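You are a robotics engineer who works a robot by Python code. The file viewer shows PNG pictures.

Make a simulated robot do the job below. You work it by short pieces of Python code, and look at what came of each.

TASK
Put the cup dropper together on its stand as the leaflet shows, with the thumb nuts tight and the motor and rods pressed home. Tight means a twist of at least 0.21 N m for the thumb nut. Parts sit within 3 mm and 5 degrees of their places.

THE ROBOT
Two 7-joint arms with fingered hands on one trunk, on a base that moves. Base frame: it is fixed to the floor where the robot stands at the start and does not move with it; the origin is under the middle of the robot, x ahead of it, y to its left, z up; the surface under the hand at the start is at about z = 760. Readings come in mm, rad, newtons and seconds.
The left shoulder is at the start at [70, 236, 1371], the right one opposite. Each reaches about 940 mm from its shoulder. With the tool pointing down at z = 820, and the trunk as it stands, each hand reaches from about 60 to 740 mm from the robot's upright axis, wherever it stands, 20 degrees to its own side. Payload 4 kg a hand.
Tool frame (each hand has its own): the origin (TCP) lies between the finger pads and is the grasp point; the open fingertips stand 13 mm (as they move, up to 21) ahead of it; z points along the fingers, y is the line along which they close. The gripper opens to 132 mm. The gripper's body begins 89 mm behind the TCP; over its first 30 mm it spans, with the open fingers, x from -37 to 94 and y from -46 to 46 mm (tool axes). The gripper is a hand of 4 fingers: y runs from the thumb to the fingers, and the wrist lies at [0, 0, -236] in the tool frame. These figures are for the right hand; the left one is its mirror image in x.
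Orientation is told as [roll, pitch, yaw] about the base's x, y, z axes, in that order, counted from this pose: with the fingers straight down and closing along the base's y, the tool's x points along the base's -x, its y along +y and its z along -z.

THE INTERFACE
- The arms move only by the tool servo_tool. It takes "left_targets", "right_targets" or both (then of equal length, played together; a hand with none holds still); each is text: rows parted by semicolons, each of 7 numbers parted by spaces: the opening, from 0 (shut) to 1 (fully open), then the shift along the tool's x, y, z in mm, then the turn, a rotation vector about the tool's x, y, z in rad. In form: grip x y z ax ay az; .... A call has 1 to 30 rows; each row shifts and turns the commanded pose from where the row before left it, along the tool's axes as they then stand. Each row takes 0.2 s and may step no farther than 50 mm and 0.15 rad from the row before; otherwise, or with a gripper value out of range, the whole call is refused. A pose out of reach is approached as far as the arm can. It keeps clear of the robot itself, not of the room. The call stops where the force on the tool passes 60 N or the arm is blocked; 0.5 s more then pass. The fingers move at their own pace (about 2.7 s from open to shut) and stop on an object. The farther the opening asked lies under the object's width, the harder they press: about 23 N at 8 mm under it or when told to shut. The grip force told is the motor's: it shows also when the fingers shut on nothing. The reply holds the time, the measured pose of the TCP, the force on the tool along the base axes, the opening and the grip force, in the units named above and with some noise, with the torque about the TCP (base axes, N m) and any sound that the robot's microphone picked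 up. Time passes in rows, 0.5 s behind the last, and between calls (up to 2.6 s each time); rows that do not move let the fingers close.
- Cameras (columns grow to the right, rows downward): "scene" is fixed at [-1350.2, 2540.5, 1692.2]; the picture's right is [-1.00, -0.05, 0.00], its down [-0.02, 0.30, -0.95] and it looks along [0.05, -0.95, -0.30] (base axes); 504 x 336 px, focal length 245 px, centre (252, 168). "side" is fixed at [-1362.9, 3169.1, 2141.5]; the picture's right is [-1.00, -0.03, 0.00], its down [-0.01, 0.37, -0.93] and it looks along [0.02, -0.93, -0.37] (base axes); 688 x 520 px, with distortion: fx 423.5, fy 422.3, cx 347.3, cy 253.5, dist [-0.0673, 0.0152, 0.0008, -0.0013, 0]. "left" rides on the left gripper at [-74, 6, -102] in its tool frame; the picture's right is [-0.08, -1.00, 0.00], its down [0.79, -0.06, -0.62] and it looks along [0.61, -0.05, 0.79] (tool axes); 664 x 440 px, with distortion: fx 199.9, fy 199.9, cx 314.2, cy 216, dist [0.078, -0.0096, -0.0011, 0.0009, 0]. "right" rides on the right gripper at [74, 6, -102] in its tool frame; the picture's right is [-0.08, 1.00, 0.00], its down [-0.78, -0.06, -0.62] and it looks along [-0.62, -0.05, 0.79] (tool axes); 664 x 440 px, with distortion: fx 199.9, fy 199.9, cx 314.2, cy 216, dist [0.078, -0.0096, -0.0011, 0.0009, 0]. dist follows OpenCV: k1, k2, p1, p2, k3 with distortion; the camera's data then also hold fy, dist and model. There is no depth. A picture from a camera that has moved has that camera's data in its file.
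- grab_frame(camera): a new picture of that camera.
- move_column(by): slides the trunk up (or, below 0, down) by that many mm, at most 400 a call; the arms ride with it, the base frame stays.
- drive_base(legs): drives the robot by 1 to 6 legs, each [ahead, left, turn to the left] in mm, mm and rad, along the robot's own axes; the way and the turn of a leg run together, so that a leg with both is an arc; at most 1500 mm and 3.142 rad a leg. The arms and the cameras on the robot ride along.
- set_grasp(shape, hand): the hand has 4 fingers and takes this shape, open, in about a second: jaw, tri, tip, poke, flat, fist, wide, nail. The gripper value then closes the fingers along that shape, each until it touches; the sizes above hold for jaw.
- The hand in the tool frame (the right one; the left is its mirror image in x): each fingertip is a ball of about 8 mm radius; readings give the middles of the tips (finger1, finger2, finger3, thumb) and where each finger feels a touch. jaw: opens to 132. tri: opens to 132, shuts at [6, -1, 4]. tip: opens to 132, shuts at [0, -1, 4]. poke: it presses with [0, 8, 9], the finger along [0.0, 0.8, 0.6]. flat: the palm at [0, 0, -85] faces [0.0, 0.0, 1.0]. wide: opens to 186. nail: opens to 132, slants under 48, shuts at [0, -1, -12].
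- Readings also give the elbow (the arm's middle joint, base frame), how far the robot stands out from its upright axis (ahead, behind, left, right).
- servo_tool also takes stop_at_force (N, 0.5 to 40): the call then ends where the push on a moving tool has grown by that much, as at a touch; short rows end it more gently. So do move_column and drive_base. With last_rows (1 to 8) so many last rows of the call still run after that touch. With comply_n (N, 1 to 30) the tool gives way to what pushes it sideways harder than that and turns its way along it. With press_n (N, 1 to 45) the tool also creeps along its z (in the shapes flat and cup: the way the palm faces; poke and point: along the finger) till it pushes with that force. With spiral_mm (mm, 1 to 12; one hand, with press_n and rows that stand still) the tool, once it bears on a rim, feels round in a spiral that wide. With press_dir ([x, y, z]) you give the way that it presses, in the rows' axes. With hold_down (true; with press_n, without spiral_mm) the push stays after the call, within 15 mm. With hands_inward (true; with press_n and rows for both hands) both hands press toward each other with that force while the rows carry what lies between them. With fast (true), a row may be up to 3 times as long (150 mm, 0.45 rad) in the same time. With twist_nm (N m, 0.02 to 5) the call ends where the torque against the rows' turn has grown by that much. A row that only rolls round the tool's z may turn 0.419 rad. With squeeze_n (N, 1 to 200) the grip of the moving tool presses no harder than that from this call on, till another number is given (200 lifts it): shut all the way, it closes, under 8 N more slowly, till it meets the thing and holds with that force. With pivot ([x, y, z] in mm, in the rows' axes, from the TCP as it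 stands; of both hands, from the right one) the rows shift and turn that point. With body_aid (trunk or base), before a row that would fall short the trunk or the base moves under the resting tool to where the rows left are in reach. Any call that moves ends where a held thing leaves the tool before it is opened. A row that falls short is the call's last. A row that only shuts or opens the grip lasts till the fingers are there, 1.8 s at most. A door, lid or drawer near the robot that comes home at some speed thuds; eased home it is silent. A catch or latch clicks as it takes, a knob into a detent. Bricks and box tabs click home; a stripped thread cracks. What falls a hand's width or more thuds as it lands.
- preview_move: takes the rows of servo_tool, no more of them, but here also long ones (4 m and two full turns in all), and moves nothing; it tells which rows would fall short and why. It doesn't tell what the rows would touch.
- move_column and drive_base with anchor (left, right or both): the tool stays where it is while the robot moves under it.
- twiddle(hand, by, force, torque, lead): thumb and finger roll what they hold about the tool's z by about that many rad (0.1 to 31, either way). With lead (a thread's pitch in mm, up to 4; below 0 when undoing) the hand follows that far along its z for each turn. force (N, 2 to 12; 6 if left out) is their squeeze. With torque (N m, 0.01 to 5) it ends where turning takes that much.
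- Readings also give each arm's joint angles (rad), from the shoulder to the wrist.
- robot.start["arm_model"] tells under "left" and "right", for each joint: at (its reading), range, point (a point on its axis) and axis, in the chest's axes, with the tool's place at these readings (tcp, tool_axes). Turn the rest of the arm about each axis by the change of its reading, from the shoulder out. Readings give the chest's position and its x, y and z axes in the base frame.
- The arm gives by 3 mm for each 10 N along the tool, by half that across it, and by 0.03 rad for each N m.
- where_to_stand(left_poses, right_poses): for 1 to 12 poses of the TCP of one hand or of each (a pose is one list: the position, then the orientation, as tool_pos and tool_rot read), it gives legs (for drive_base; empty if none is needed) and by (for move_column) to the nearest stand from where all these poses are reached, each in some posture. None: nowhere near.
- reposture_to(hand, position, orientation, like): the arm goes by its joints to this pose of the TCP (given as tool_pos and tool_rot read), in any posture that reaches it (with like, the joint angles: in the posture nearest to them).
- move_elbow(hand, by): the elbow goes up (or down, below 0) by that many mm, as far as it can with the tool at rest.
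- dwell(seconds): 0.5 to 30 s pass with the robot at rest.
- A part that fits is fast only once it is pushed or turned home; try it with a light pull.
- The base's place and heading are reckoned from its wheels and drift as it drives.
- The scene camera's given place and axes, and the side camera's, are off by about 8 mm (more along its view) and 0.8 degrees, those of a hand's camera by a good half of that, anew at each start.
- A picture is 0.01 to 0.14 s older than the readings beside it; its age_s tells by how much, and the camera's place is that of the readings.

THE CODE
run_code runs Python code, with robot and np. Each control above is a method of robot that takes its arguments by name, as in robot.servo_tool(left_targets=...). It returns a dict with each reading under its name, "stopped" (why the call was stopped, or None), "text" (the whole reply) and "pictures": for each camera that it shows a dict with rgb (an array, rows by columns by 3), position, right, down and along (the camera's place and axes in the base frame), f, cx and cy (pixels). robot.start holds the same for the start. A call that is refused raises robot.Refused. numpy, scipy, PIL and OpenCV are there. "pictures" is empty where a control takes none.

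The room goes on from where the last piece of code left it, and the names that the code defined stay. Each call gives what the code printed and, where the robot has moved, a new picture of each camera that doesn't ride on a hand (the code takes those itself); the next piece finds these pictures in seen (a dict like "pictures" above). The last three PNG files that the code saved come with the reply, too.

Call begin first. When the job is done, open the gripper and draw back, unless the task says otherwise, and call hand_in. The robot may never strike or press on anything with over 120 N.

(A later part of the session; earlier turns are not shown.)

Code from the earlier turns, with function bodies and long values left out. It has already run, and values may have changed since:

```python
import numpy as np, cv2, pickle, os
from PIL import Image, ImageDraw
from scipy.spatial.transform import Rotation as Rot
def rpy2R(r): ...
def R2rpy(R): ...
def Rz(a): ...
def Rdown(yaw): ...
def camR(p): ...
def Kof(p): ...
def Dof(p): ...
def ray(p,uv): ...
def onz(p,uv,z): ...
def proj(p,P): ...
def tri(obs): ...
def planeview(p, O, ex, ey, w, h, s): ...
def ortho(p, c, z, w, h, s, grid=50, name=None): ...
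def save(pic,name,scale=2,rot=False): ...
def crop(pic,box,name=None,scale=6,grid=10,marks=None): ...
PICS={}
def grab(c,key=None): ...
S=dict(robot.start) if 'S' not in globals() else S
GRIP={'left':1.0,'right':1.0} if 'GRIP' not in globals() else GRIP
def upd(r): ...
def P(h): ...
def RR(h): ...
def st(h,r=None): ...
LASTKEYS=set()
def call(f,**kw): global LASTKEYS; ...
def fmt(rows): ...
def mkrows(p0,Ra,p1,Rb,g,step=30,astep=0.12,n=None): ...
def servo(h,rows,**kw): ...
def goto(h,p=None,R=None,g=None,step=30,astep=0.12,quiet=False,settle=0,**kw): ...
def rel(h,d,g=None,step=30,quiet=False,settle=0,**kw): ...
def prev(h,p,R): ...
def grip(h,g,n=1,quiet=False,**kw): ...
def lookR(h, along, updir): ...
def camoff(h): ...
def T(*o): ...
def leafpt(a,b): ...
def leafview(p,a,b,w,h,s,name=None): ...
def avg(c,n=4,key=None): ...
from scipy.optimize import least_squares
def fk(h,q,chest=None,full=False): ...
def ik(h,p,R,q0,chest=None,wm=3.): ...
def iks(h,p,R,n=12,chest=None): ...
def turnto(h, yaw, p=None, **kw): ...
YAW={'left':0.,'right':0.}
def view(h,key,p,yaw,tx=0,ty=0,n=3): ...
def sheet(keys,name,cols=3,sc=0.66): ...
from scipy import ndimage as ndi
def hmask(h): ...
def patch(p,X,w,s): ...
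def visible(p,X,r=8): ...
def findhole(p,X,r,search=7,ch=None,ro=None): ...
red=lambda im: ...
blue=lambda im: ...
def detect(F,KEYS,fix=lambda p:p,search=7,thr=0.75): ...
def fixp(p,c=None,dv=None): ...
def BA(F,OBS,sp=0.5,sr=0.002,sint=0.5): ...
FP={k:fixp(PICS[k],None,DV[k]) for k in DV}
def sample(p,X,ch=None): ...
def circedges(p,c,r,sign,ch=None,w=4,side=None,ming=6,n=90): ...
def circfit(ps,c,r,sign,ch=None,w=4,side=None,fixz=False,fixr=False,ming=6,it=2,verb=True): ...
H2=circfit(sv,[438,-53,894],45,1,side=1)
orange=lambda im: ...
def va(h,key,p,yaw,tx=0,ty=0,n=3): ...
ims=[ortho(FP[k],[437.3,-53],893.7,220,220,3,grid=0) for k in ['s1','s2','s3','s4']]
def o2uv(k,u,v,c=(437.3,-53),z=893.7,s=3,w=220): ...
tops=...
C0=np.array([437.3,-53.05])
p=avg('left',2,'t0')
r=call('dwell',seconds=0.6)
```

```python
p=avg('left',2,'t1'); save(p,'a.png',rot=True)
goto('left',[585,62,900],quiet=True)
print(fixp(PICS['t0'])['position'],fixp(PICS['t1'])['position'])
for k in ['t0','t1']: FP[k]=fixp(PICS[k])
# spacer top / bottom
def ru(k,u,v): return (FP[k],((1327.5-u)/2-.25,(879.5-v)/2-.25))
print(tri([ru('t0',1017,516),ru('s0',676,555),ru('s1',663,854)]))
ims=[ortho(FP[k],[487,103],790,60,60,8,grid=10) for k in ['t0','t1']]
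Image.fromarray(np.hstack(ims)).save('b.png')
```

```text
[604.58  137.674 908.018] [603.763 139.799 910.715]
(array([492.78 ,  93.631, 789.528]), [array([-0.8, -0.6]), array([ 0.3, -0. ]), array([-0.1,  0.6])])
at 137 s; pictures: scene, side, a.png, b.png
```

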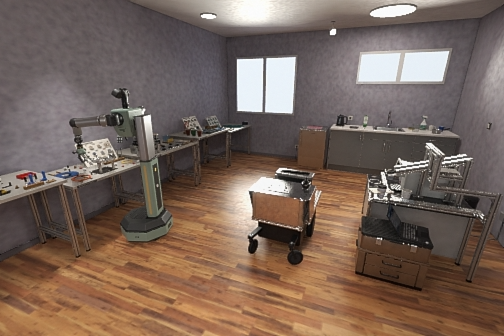

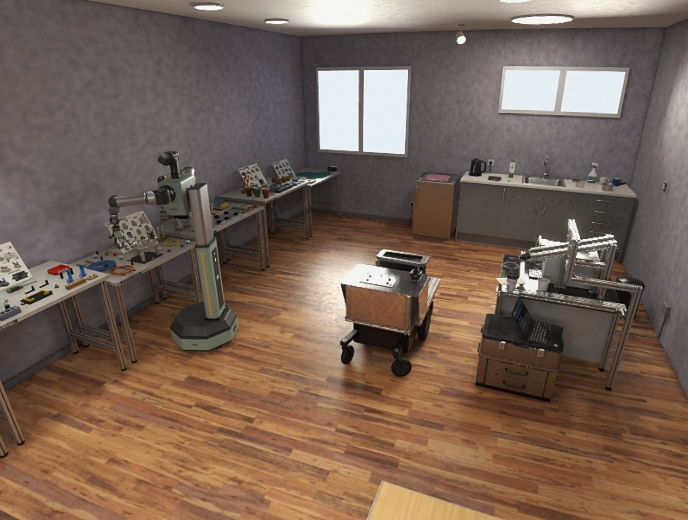

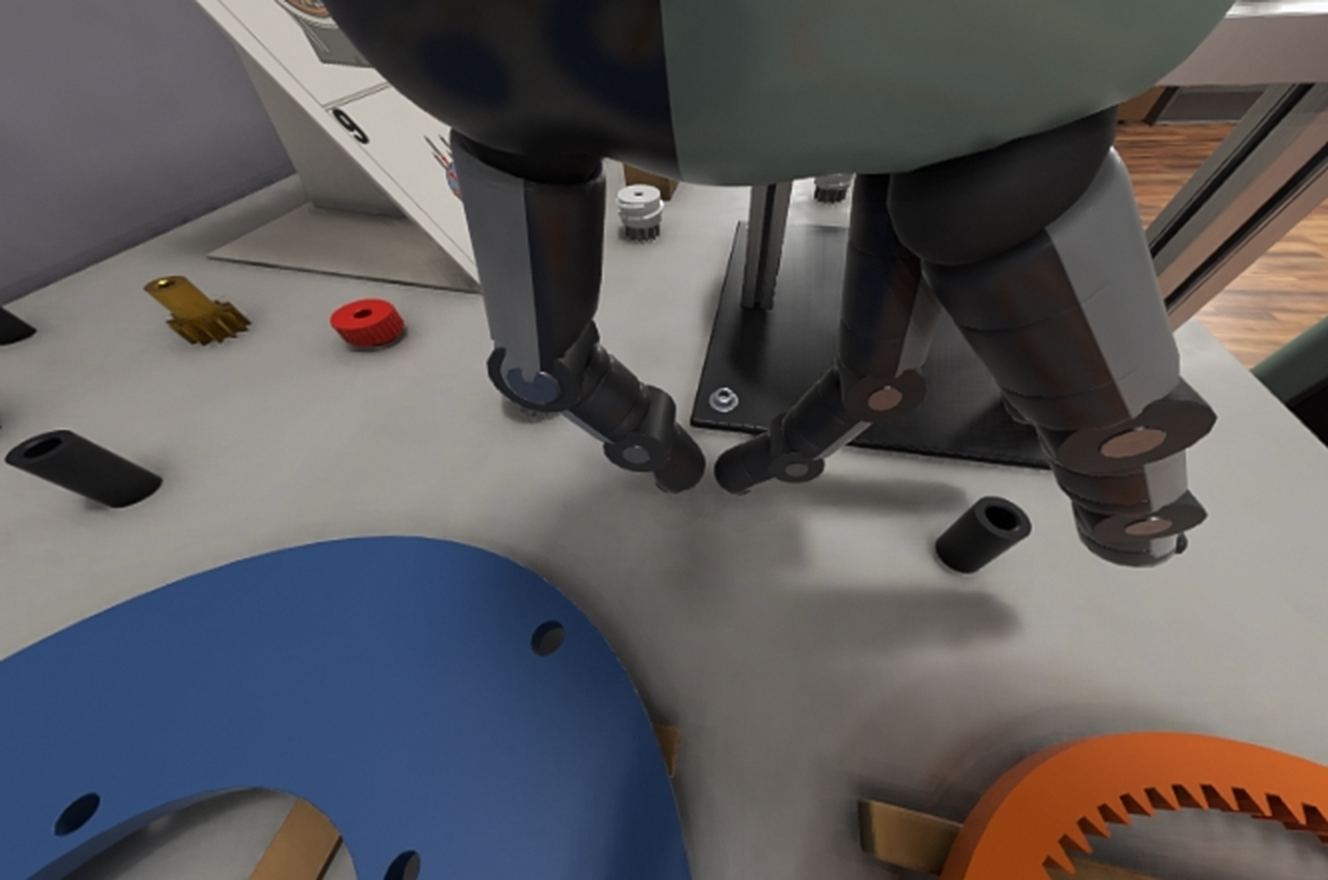

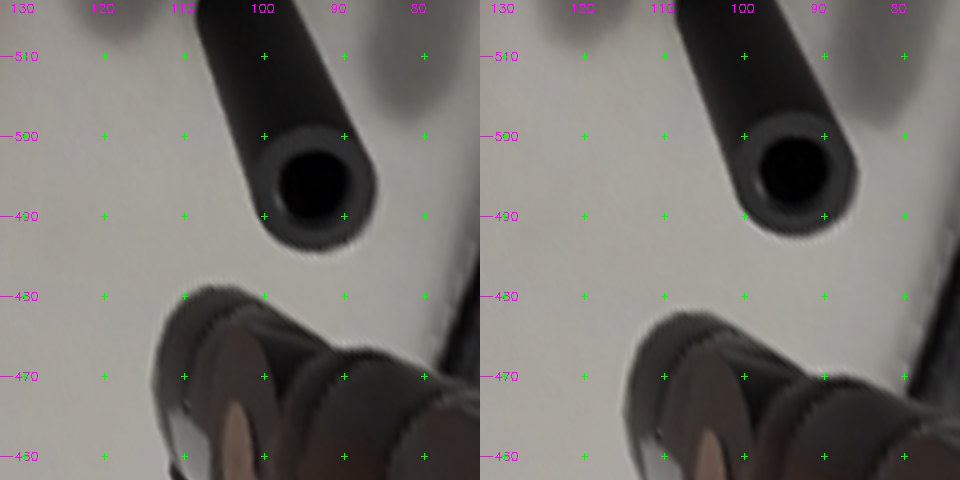

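```python
print(tri([ru('t0',203,250),ru('s0',198,347),ru('s1',171,521),ru('t1',208,258)]))
p=FP['t1']
def toolof(p):
    # tool pose implied by the raw camera pose
    return None
raw=PICS['t1']; tp,Rt=raw['tool']
print('cam in tool',Rt.T@(raw['position']-tp), (Rt.T@camR(raw)).T)
st('left'); print(grab('left')['position'])
for i in range(3):
    call('dwell',seconds=0.5); q=grab('left'); print(P('left'),S['left_tool_rot'],q['position'],RR('left').T@(q['position']-P('left')),(RR('left').T@camR(q)).T.ravel())
q=grab('right'); print(RR('right').T@(q['position']-P('right')),(RR('right').T@camR(q)).T.ravel())
p=fixp(avg('left',2)); tips=np.array(S['left_fingertips']); print(tips)
Wp=P('left')+tips@RR('left').T
uv=proj(p,Wp); 
im=crop(p,(260,160,380,240),scale=10,grid=20)
for w,u in zip(Wp,uv):
    d=(w-p['position'])@p['along']; cv2.circle(im,(int((u[0]-260+.5)*10),int((u[1]-160+.5)*10)),int(8*200/d*10),(0,255,0),1)
Image.fromarray(im).save('a.png')
```

```text
(array([ 871.847, -197.719,  762.388]), [array([ 0.5, -0.8]), array([-0.3, -0.1]), array([ 0.7, -0. ]), array([-1. ,  0.7])])
cam in tool [ -74.275    6.049 -100.177] [[-0.08  -0.997 -0.002]
 [ 0.784 -0.062 -0.618]
 [ 0.616 -0.05   0.786]]
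l t=137 pos [583.9  59.5 900.9] rpy [-0.007 -0.003  1.299] F [-0.5  0.1 -0.1] M [ 0.02 -0.03 -0.01] w 2.1 ff 0.0 | stop: None {"left joints allow a turn about the tool's z of": [2.618, -4.014]}
[ 597.1  133.5 1000.8]
[584.3  59.6 900.4] [-0.005, 0.0, 1.302] [ 597.6  133.5 1000.3] [-74.778   6.304 -99.933] [-0.077 -0.997  0.001  0.787 -0.062 -0.614  0.612 -0.047  0.789]
[585.3  61.7 900.1] [-0.005, 0.0, 1.302] [ 597.2  134.2 1000.8] [ -73.057    7.278 -100.738] [-0.078 -0.997  0.     0.786 -0.062 -0.616  0.614 -0.048  0.788]
[585.3  61.7 900.1] [-0.005, 0.0, 1.302] [ 597.2  134.2 1000.8] [ -73.057    7.278 -100.738] [-0.078 -0.997  0.     0.786 -0.062 -0.616  0.614 -0.048  0.788]
[  73.003    4.258 -100.89 ] [-0.079  0.997 -0.001 -0.785 -0.063 -0.616 -0.614 -0.048  0.788]
[[-23.3 101.8 -12.2]
 [ -0.3   9.1   4.4]
 [ 23.  101.8 -11.6]
 [ -0.7 -11.3   4.5]]
at 139 s; pictures: scene, side, a.png
```

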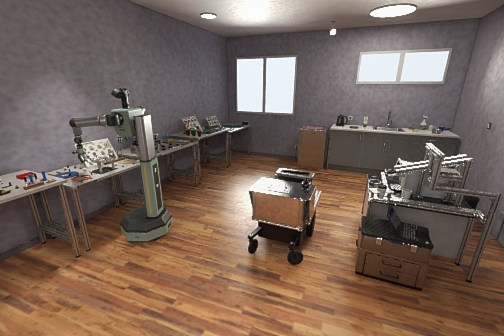

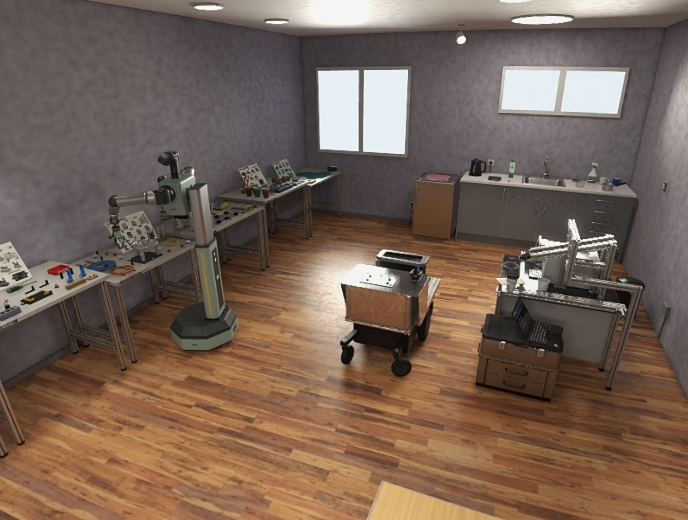

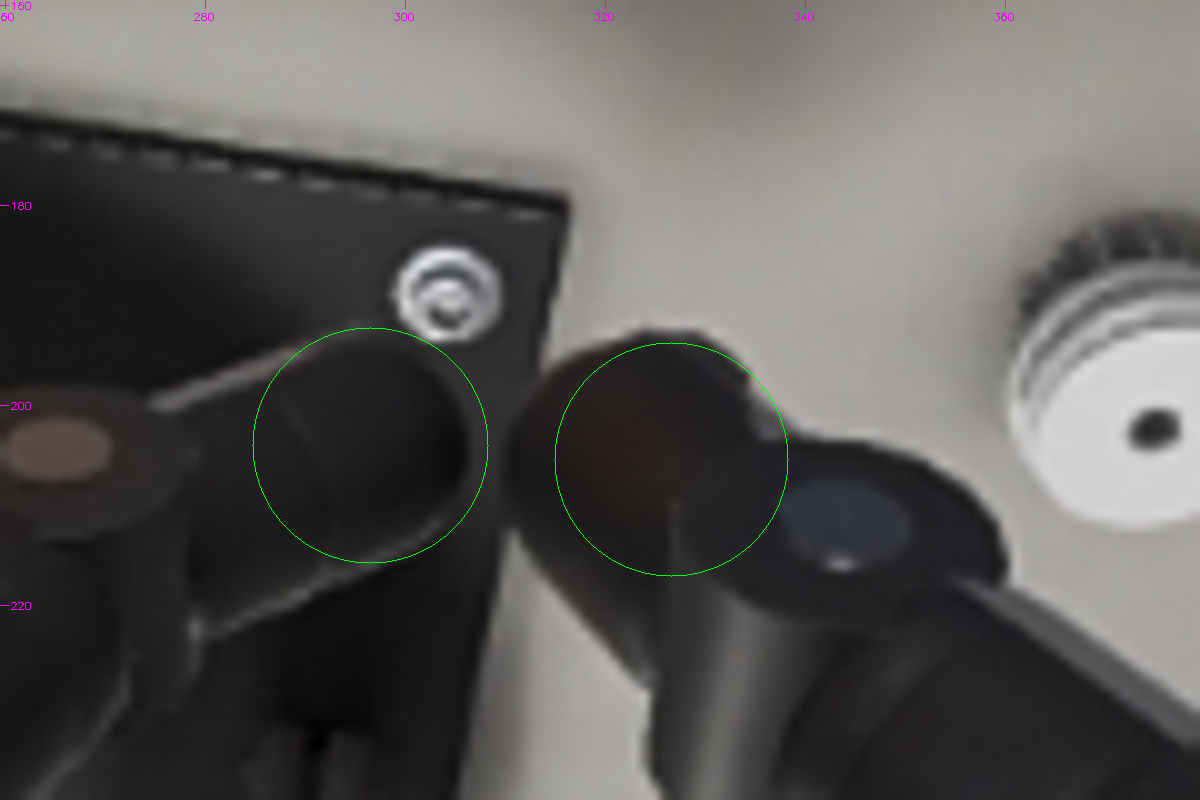

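```python
CT={}
for h in ['left','right']:
    ts=[];Rs=[]
    for k,q in PICS.items():
        if q.get('hand')==h and 'tool' in q:
            tp,Rt=q['tool']; ts.append(Rt.T@(q['position']-tp)); Rs.append(Rt.T@camR(q))
    CT[h]=(np.mean(ts,0),Rot.from_matrix(np.array(Rs)).mean().as_matrix()); print(h,len(ts),CT[h][0],np.std(ts,0),CT[h][1].T.ravel())
def toolfromcam(h,q):
    Rt=Rot.from_matrix(camR(q)).as_matrix()@CT[h][1].T
    return q['position']-Rt@CT[h][0],Rt
def sync(h):
    tp,Rt=toolfromcam(h,grab(h)); S[h+'_tool_pos']=list(tp); S[h+'_tool_rot']=list(R2rpy(Rt)); return tp,Rt
def look(h,key=None,n=3):
    raw=avg(h,n); tp,Rt=toolfromcam(h,raw); S[h+'_tool_pos']=list(tp); S[h+'_tool_rot']=list(R2rpy(Rt))
    p=fixp(raw); p['tool']=(tp,Rt); p['mask']=None
    if key: FP[key]=p; PICS[key]=raw
    return p
def st(h,r=None):
    ex={k:S[k] for k in LASTKEYS if k not in robot.start and not k.startswith('stopped') and 'joints allow' not in k and not k.startswith('right' if h=='left' else 'left')}
    print(h[0],'t=%.0f'%S['t'],'pos',P(h).round(1),'rpy',np.array(S[h+'_tool_rot']),'F',np.array(S[h+'_wrist_force']),'M',np.array(S[h+'_moment']),'w',S[h+'_gripper_width'],'ff',S[h+'_finger_force'],('| STOP: '+S['stopped'][:110]) if S['stopped'] else '',ex if ex else '')
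def fine(h,p,R=None,tol=0.7,n=2,**kw):
    R=RR(h) if R is None else R
    for i in range(n+1):
        sync(h)
        if np.linalg.norm(P(h)-p)<tol and np.linalg.norm(Rot.from_matrix(R.T@RR(h)).as_rotvec())<0.004: break
        if i==n: break
        r=goto(h,p,R,quiet=True,settle=1,**kw)
        if r['stopped']: break
    st(h)
turnto('left',1.6,[520,200,930],quiet=True)
GRIP['left']=1.0
call('set_grasp',shape='wide',hand='left'); print(S['left_fingertips'],S['left_gripper_width'])
turnto('left',1.2,[501,233.6,880],quiet=True)
p=look('left'); save(p,'a.png',rot=True)
grip('left',0.9); print(S['left_fingertips'],S['left_gripper_width'])
grip('left',0.8); print(S['left_fingertips'],S['left_gripper_width'])
grip('left',1.0); print(S['left_fingertips'],S['left_gripper_width'])
```

```text
left 20 [ -74.506    6.075 -100.998] [1.035 1.647 0.824] [-0.077 -0.997  0.     0.785 -0.061 -0.617  0.615 -0.047  0.787]
right 16 [  73.706    5.608 -101.296] [1.04  1.083 0.965] [-0.077  0.997  0.    -0.785 -0.061 -0.617 -0.615 -0.048  0.787]
[[-22.1, 101.1, -12.3], [0.1, 96.8, -7.6], [23.4, 101.1, -12.1], [-0.3, -95.2, -8.6]] 152.4
l t=144 pos [501.  234.6 879.2] rpy [-0.001 -0.002  1.199] F [-0.3 -0.4  0.6] M [ 0.02 -0.01  0.01] w 168.7 ff 0.0  {'left_mean force': [-0.02, 0.0, -0.02]}
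[[-23.4, 91.3, -5.7], [-0.2, 90.0, -6.0], [23.3, 91.2, -5.7], [0.3, -93.7, -9.0]] 168.7
l t=146 pos [500.9 234.6 879.2] rpy [-0.001 -0.002  1.199] F [ 0.9  0.1 -0.4] M [ 0.03  0.02 -0.01] w 147.1 ff 0.1  {'left_mean force': [0.01, 0.18, 0.09]}
[[-22.9, 81.9, 1.2], [-0.1, 81.6, 0.9], [22.5, 82.0, 1.5], [0.0, -83.1, -1.3]] 147.1
l t=147 pos [500.9 234.6 879.2] rpy [-0.001 -0.002  1.199] F [0.2 0.2 0. ] M [0.02 0.02 0.01] w 184.9 ff 0.1  {'left_mean force': [-0.21, 0.08, -0.12]}
[[-23.1, 102.6, -13.1], [-0.5, 102.8, -12.2], [22.5, 103.0, -12.9], [0.4, -102.1, -16.1]] 184.9
at 147 s; pictures: scene, side, a.png
```

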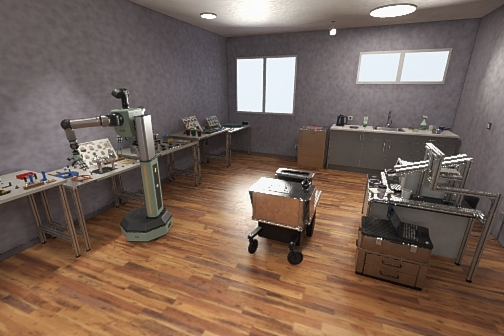

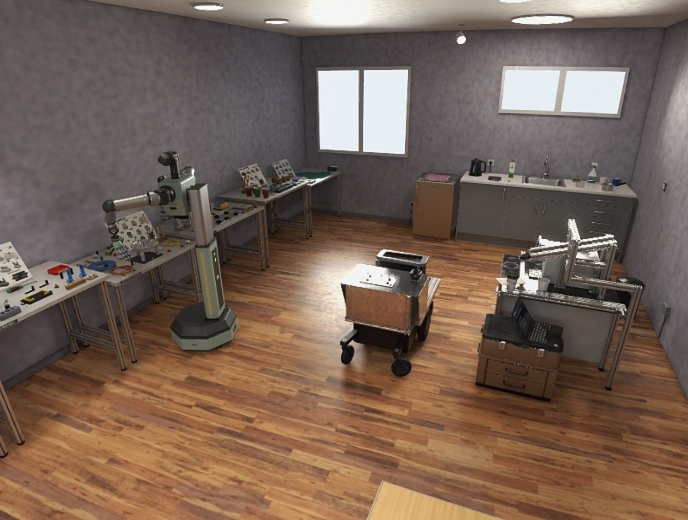

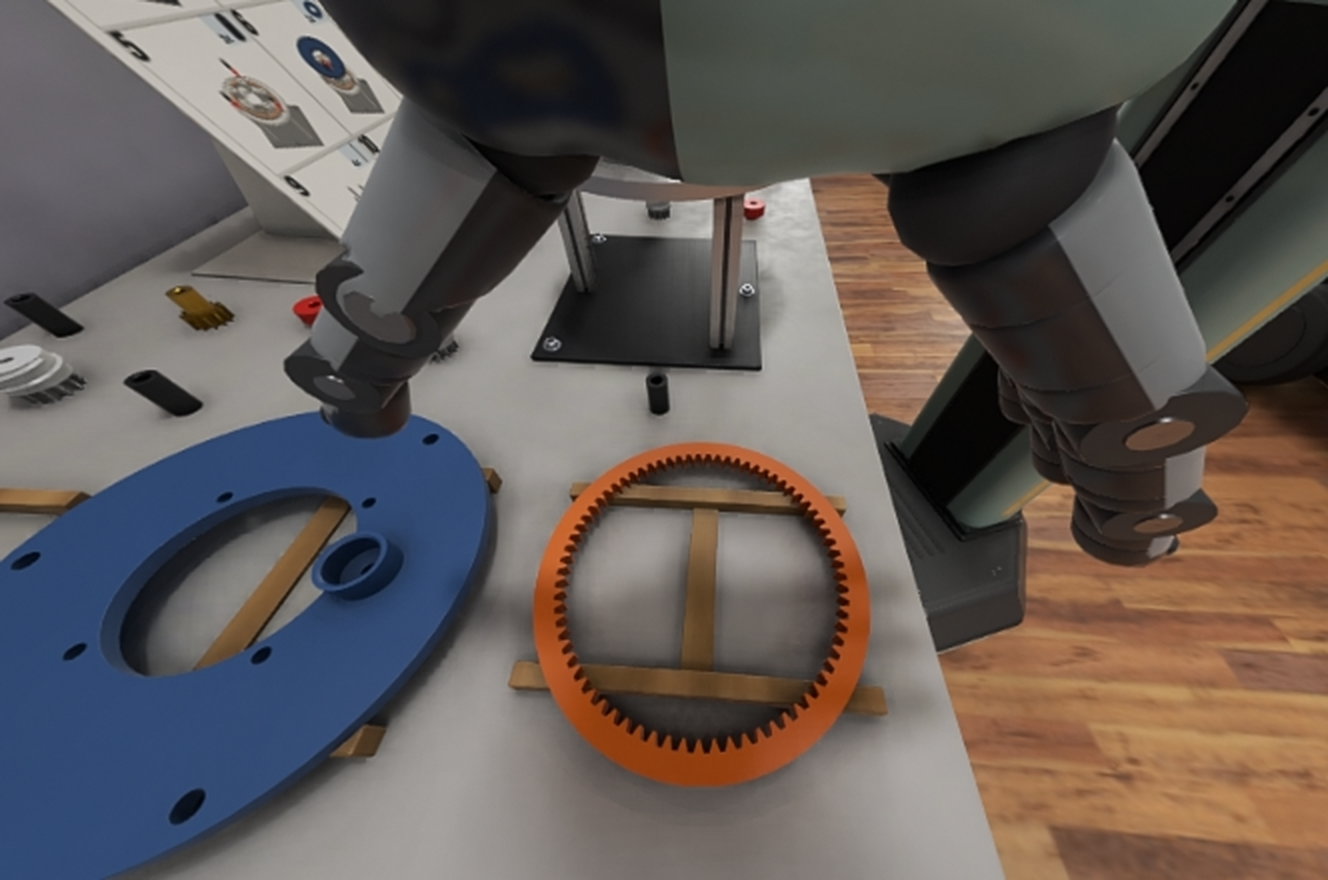

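```python
turnto('left',2.78,[501,233.6,850],quiet=True)
Rr=Rdown(2.78)@Rot.from_rotvec([-0.016,0,0]).as_matrix()
fine('left',np.array([501.2,233.6,810]),Rr)
p=look('left'); 
x=circfit([p],[501.2,233.6,782],84,-1,orange,side=1,fixz=True,fixr=True)
r=rel('left',[0,0,-38.5],step=5,stop_at_force=4)
sync('left'); st('left')
p=look('left'); save(p,'a.png',rot=True)
```

```text
l t=151 pos [501.5 232.1 810.2] rpy [ 0.016 -0.007  2.778] F [-1.2  0.2 -0.7] M [0.03 0.03 0.  ] w 185.0 ff 0.1  
circle [502.072 233.505 782.     84.   ] n 92 med res 0.37
l t=153 pos [501.9 231.4 771.6] rpy [ 0.016 -0.008  2.777] F [ 0.4 -0.3 -0.4] M [ 0.   -0.03  0.01] w 185.0 ff 0.0  
l t=153 pos [499.1 232.8 771.6] rpy [ 0.015 -0.008  2.778] F [ 0.4 -0.3 -0.4] M [ 0.   -0.03  0.01] w 185.0 ff 0.0
at 153 s; pictures: scene, side, a.png
```

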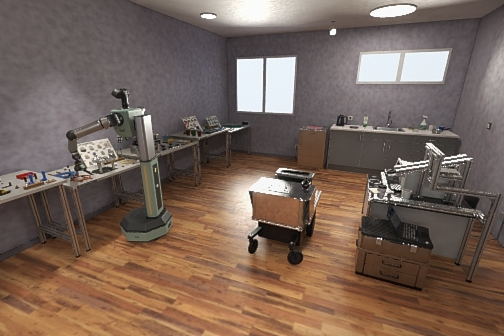

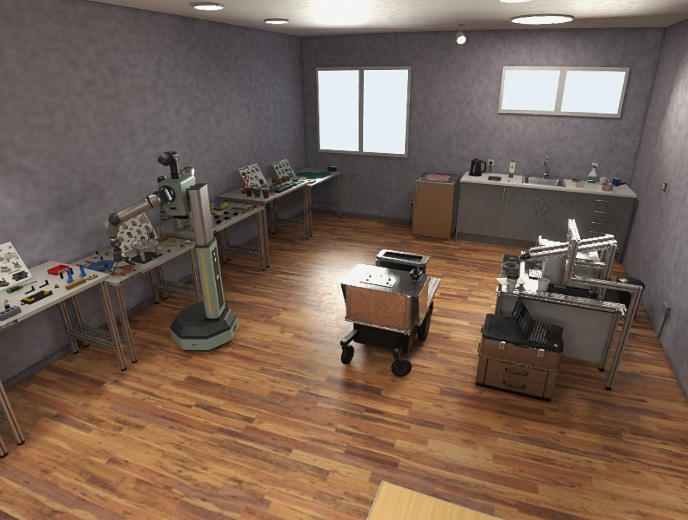

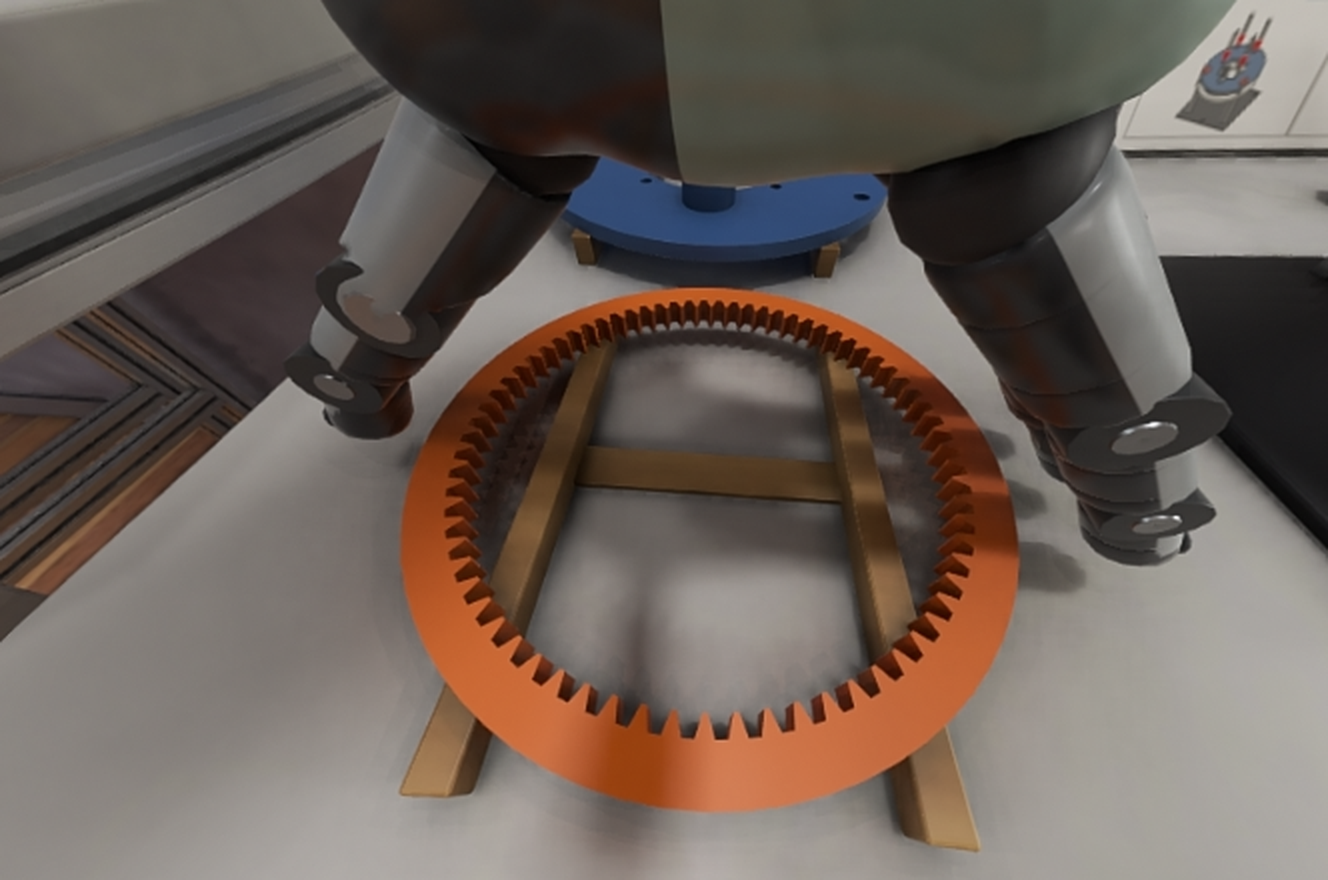

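```python
p['mask']=None
x=circfit([p],[501.2,233.6,782],84,-1,orange,side=1,fixr=True)
x=circfit([p],[501.2,233.6,782],84,0,None,fixr=True,ming=3)
d=np.array([x[0],x[1],771.3])-P('left'); print(d)
rel('left',d,settle=1,quiet=True); sync('left'); st('left')
grip('left',0.8,2,squeeze_n=12); print(S['left_fingertips'])
call('dwell',seconds=0.6); st('left')
p=look('left'); x=circfit([p],[501.2,233.6,782],84,0,None,fixr=True,ming=3)
rel('left',[0,0,25],step=5,settle=2)
p=look('left'); save(p,'a.png',rot=True); print(S['left_fingertips'])
```

```text
circle [499.263 233.684 782.737  84.   ] n 92 med res 0.07
circle [499.274 233.673 782.754  84.   ] n 91 med res 0.08
[ 0.197  0.825 -0.315]
l t=153 pos [498.9 233.3 771.7] rpy [ 0.015 -0.007  2.778] F [0.5 0.7 0.1] M [-0.03  0.    0.03] w 185.0 ff 0.0  
l t=154 pos [501.9 233.  772.2] rpy [ 0.013 -0.004  2.778] F [ 0.9 -0.8  2.4] M [ 0.1  -0.02  0.02] w 167.6 ff 12.1  {'left_touch': [[-20.9, 82.3, -10.6], [1.0, 85.3, -10.0], [21.7, 82.2, -10.3], [-0.2, -83.2, -12.2]], 'left_mean force': [-0.01, 0.15, 1.47]}
[[-22.9, 90.0, -5.0], [-0.4, 91.3, -7.4], [23.8, 90.0, -4.4], [-0.3, -91.4, -7.5]]
l t=155 pos [501.8 232.8 772.3] rpy [ 0.013 -0.004  2.778] F [0.6 0.2 2.9] M [ 0.03 -0.04 -0.01] w 167.2 ff 11.6  {'left_touch': [[-20.8, 81.4, -9.7], [1.3, 85.2, -9.3], [22.0, 81.8, -9.3], [0.6, -83.4, -11.4]], 'left_mean force': [0.05, 0.18, 2.57]}
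circle [501.746 232.584 781.695  84.   ] n 91 med res 0.09
l t=157 pos [501.5 232.  795.7] rpy [ 0.016 -0.005  2.775] F [ 0.8  0.6 -0.9] M [ 0.01 -0.04  0.01] w 167.0 ff 11.8  {'left_touch': [[-20.4, 80.9, -8.1], [0.8, 84.5, -8.2], [22.3, 81.4, -10.5], [-0.1, -84.2, -12.0]], 'left_mean force': [-0.11, 0.2, -0.75]}
[[-23.1, 89.3, -4.7], [0.4, 90.6, -6.1], [22.8, 89.1, -4.8], [0.2, -92.5, -8.9]]
at 157 s; pictures: scene, side, a.png
```

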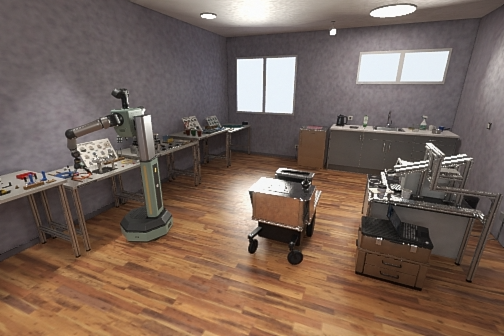

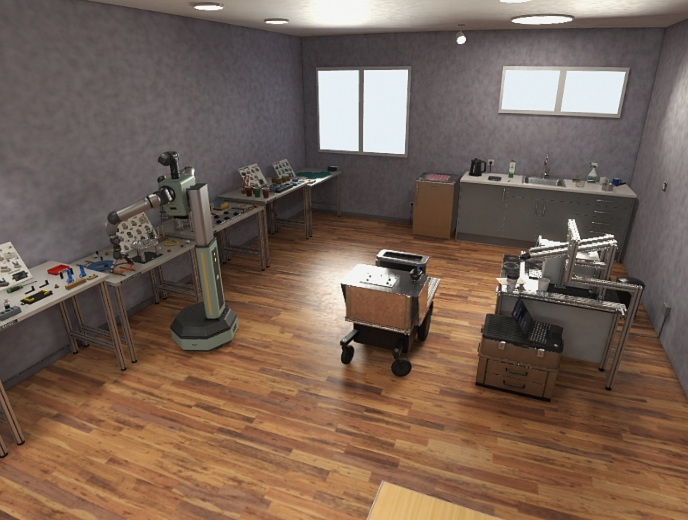

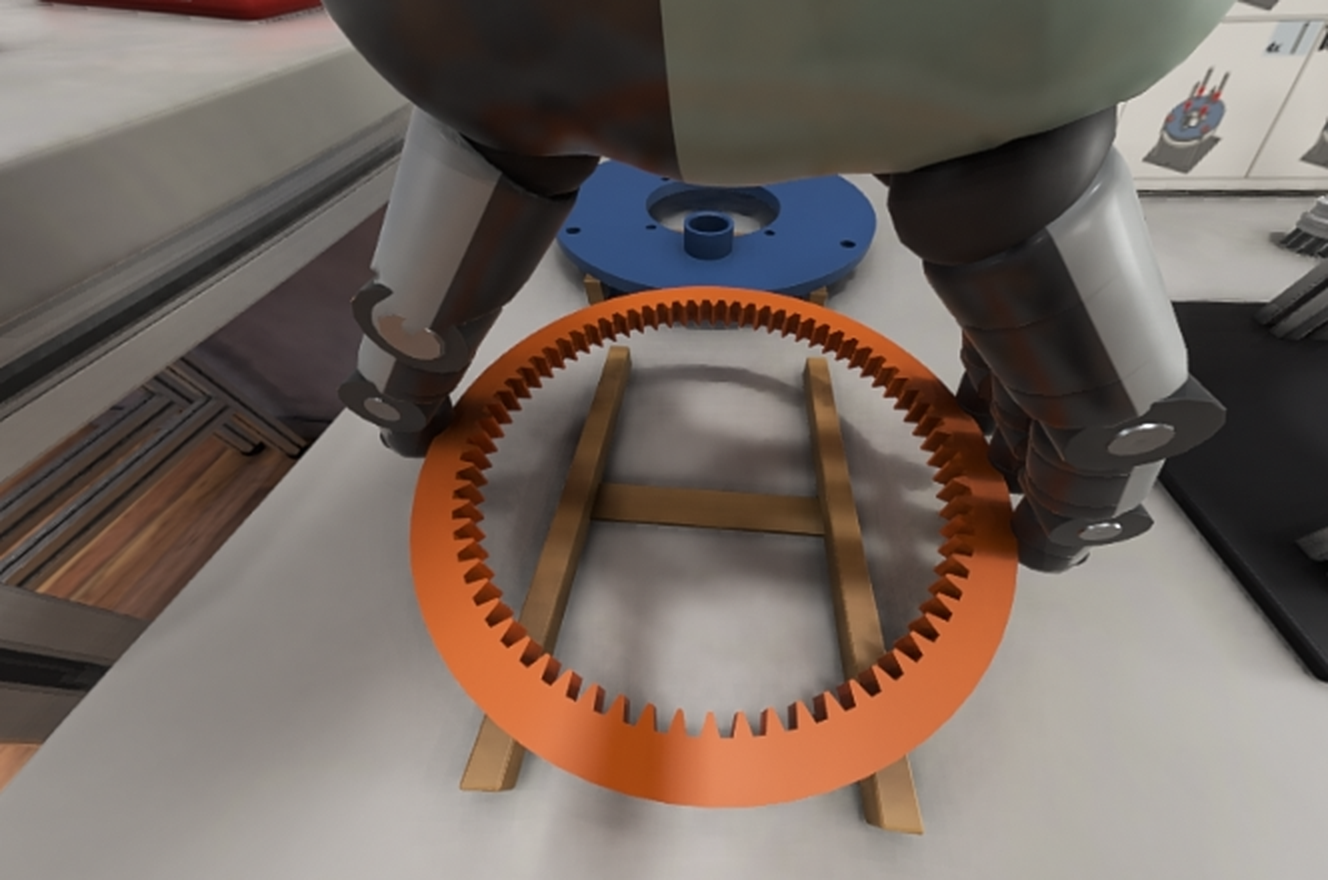

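```python
def circ3(p,c,r,sign,ch=None,w=3,side=None,ming=4,n=120,fixtilt=None,it=3,verb=True,arc=None):
    x=np.r_[c,0,0].astype(float)
    if fixtilt is not None: x[3:]=fixtilt
    a=np.linspace(0,2*np.pi,n,endpoint=False)
    if arc is not None: a=np.linspace(arc[0],arc[1],n)
    for _ in range(it):
        Rt=Rot.from_rotvec([x[3],x[4],0]).as_matrix()
        d=np.c_[np.cos(a),np.sin(a),0*a]@Rt.T; t=np.arange(-w,w+.01,.15)
        v,ok=sample(p,x[:3]+d[:,None,:]*(r+t)[None,:,None],ch); g=np.gradient(ndi.gaussian_filter1d(v,1.5,axis=1),.15,axis=1); g=np.abs(g) if sign==0 else g*sign
        E=[]
        for i in range(len(a)):
            if not ok[i].all(): continue
            if side is not None and side*((x[:3]+d[i]*r-p['position'])@d[i])<0: continue
            j=g[i].argmax()
            if 0<j<len(t)-1 and g[i,j]>ming:
                dj=.5*(g[i,j-1]-g[i,j+1])/(g[i,j-1]-2*g[i,j]+g[i,j+1]); E.append(x[:3]+d[i]*(r+t[j]+.15*dj))
        D=np.array(E)-p['position']; x0=x.copy()
        def res(x):
            nn=Rot.from_rotvec([x[3],x[4],0]).apply([0,0,1.])
            Q=p['position']+D*(((x[:3]-p['position'])@nn)/(D@nn))[:,None]
            return np.r_[np.linalg.norm(Q-x[:3],axis=1)-r,(x[3:]-x0[3:])*(1e4 if fixtilt is not None else 0.1)]
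        s=least_squares(res,x,loss='cauchy',f_scale=0.15); x=s.x; w=min(w,1.8)
    if verb: print('circ3',x[:3].round(2),'tilt',x[3:].round(4),'n',len(E),'med %.2f'%np.median(np.abs(s.fun)))
    p['E']=proj(p,np.array(E))
    return x
def intool(p,X): tp,Rt=p['tool']; return Rt.T@(np.array(X)-tp)
def fromtool(p,x): tp,Rt=p['tool']; return tp+Rt@np.array(x)
x=circ3(p,[501.5,232.5,805.5],84,-1,orange,side=1); ringT=intool(p,x[:3]); print(ringT)
rel('left',[0,0,185],step=20,quiet=True)
Rr=Rdown(2.87)@Rot.from_rotvec([-0.016,0,0]).as_matrix()
goto('left',[437.3,-53,975],Rr,step=20)
p=look('left'); x=circ3(p,fromtool(p,ringT),84,-1,orange,side=1)
hh=circ3(p,[437.3,-53,893.7],46,1,fixtilt=[0,0],side=-1)
hh=circ3(p,[437.3,-53,893.7],46,1,fixtilt=[0,0])
save(p,'a.png',rot=True)
```

```text
circ3 [501.52 234.2  804.45] tilt [-0.007 -0.02 ] n 120 med 0.08
[ 0.25   0.185 -9.947]
l t=163 pos [436.9 -54.7 974.3] rpy [0.015 0.001 2.872] F [ 0.3 -0.1  0.2] M [0.01 0.01 0.01] w 166.8 ff 11.9  {'left_touch': [[-19.4, 81.3, -9.0], [1.0, 84.1, -8.9], [21.8, 81.3, -9.3], [0.9, -83.8, -11.0]]}
circ3 [437.1  -52.72 984.74] tilt [ 0.004 -0.001] n 120 med 0.06
circ3 [436.3  -51.3  894.55] tilt [-0.  0.] n 36 med 0.04
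circ3 [436.28 -51.44 894.66] tilt [-0. -0.] n 120 med 0.14
at 163 s; pictures: scene, side, a.png
```

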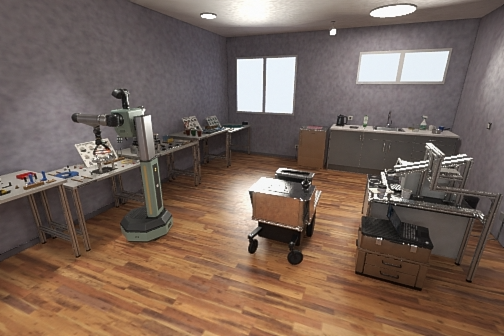

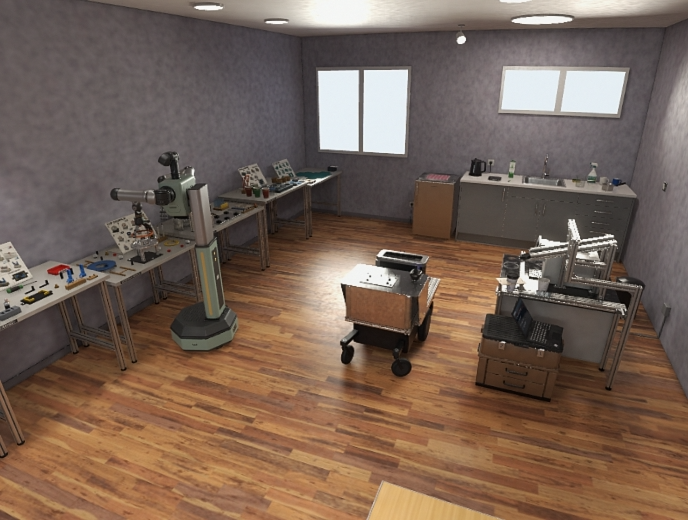

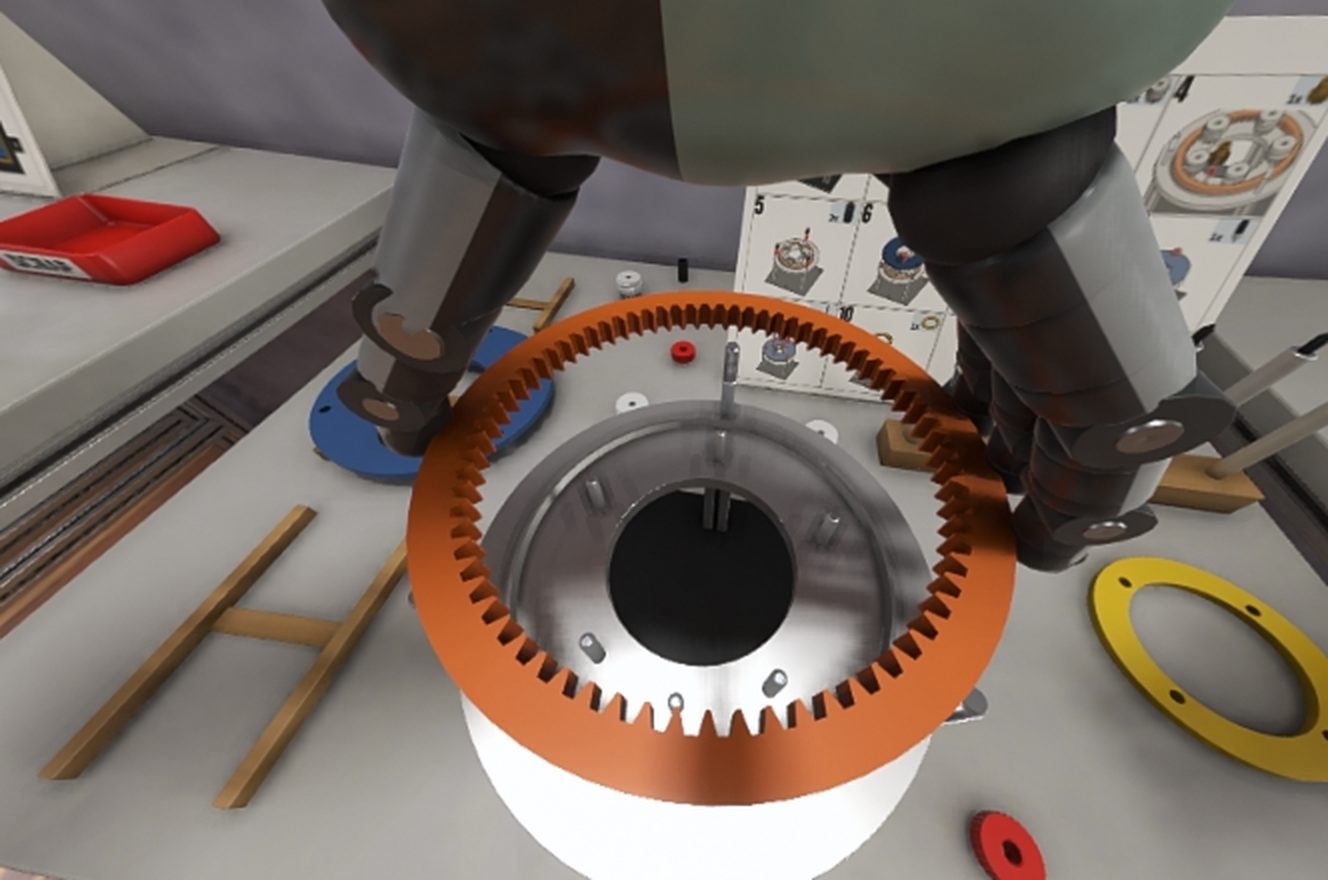

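```python
def meas_ring():
    global ringT,p
    p=look('left'); x=circ3(p,fromtool(p,ringT),84,-1,orange,side=1); ringT=intool(p,x[:3])
    hh=circ3(p,[436.8,-52.3,894],46,1,fixtilt=[0,0],side=-1)
    d=hh[:3]-x[:3]; print('hole - ringtop',d.round(2)); return d
ringT=intool(p,x[:3])
rel('left',[-0.8,1.3,-35],step=8,stop_at_force=4,quiet=True)
d=meas_ring()
rel('left',[d[0],d[1],d[2]+21],step=5,stop_at_force=4,quiet=True)
d=meas_ring()
rel('left',[d[0],d[1],0],settle=2)
d=meas_ring()
save(p,'a.png',rot=True)
```

```text
circ3 [438.3  -50.69 948.03] tilt [-0.005 -0.005] n 120 med 0.06
circ3 [437.84 -51.5  892.86] tilt [-0.  0.] n 37 med 0.03
hole - ringtop [ -0.47  -0.8  -55.17]
circ3 [436.98 -50.48 916.36] tilt [-0.004 -0.003] n 119 med 0.06
circ3 [436.81 -51.23 894.87] tilt [0. 0.] n 37 med 0.02
hole - ringtop [ -0.18  -0.76 -21.49]
l t=167 pos [436.1 -53.8 906.2] rpy [0.019 0.    2.872] F [-0.2 -0.6 -0.3] M [-0.02 -0.01  0.02] w 167.3 ff 12.3  {'left_touch': [[-20.1, 81.2, -8.9], [0.3, 83.4, -8.4], [22.5, 81.3, -8.2], [1.3, -84.8, -10.6]], 'left_mean force': [0.01, 0.05, -0.84]}
circ3 [436.82 -51.52 916.16] tilt [-0.006 -0.002] n 119 med 0.06
circ3 [436.5  -51.22 894.96] tilt [-0.  0.] n 37 med 0.04
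hole - ringtop [ -0.32   0.3  -21.2 ]
at 167 s; pictures: scene, side, a.png
```

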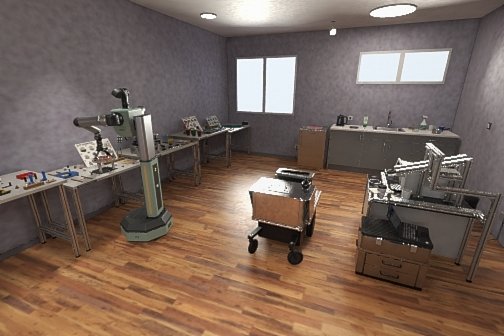

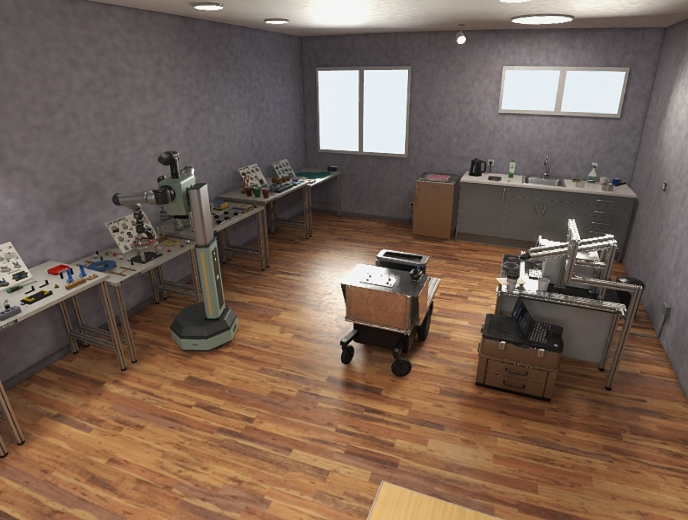

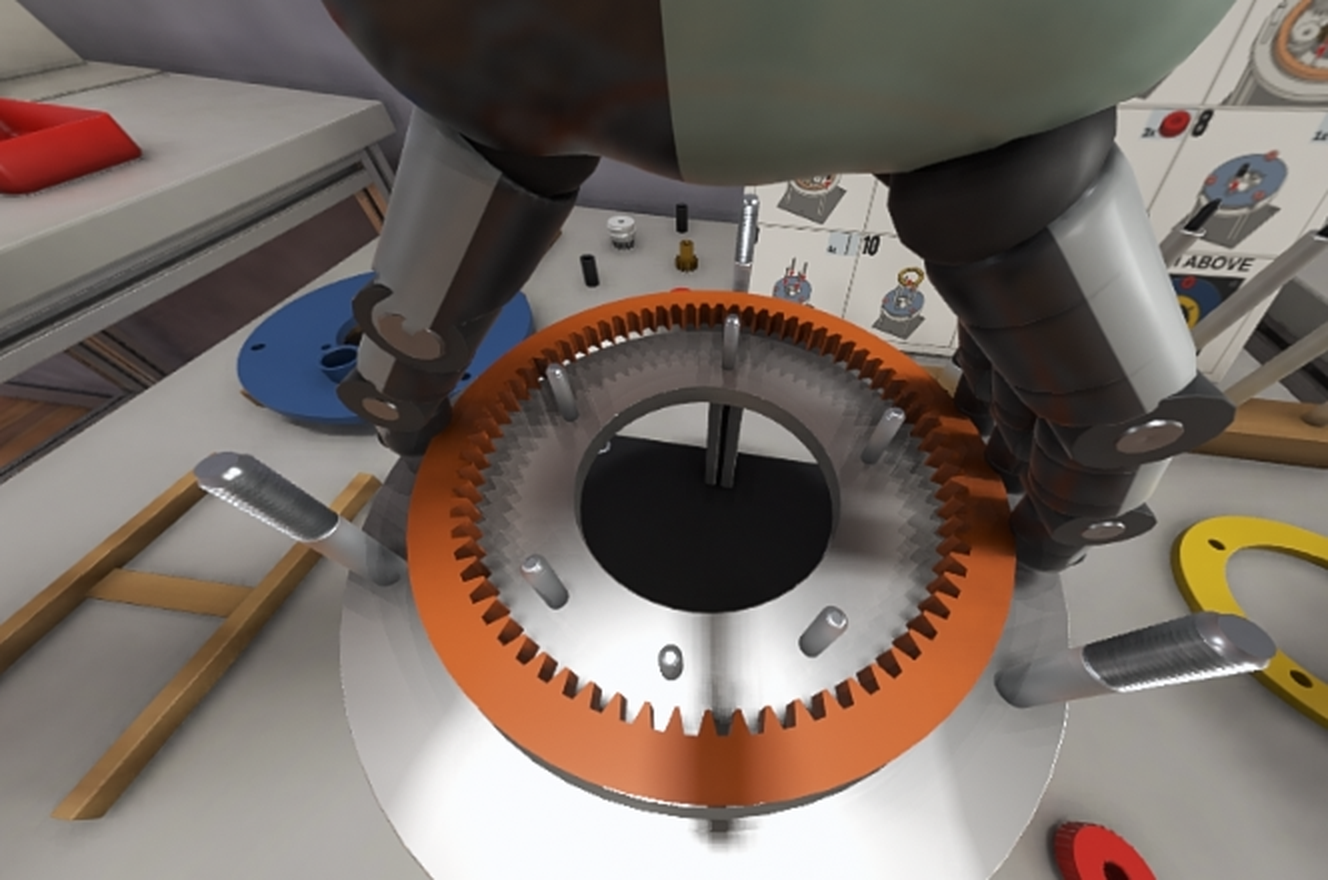

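```python
rel('left',[-0.2,0.2,-14],step=1,stop_at_force=3)
call('dwell',seconds=0.6); st('left')
d=meas_ring()
hh=circ3(p,[436.8,-52.3,894],108,0,fixtilt=[0,0],ming=4,arc=(2.2,3.9))
save(p,'a.png',rot=True)
```

```text
l t=170 pos [436.1 -54.  897.8] rpy [0.019 0.    2.874] F [-0.1 -0.5  0.5] M [0.03 0.   0.01] w 167.5 ff 10.8 | STOP: stopped in row 11 (left hand): the force on the tool changed by as much as was asked; the commanded pose now l {'left_touch': [[-21.4, 82.0, -3.0], [1.2, 82.7, -8.2], [21.8, 82.0, -2.5], [0.4, -85.7, -10.3]]}
l t=171 pos [436.1 -53.8 898.1] rpy [0.019 0.    2.874] F [ 0.  -0.5  0.8] M [ 0.07 -0.01 -0.02] w 165.7 ff 12.1  {'left_touch': [[-20.8, 82.1, -3.9], [1.4, 82.7, -7.9], [21.7, 82.3, -4.9], [0.9, -85.9, -9.2]], 'left_mean force': [0.03, -0.28, 0.65]}
circ3 [437.77 -53.65 907.16] tilt [-0.007 -0.009] n 119 med 0.06
circ3 [437.62 -53.32 894.28] tilt [-0.  0.] n 37 med 0.04
hole - ringtop [ -0.16   0.32 -12.88]
circ3 [436.84 -53.49 892.46] tilt [0. 0.] n 38 med 0.09
at 171 s; pictures: scene, side, a.png
```

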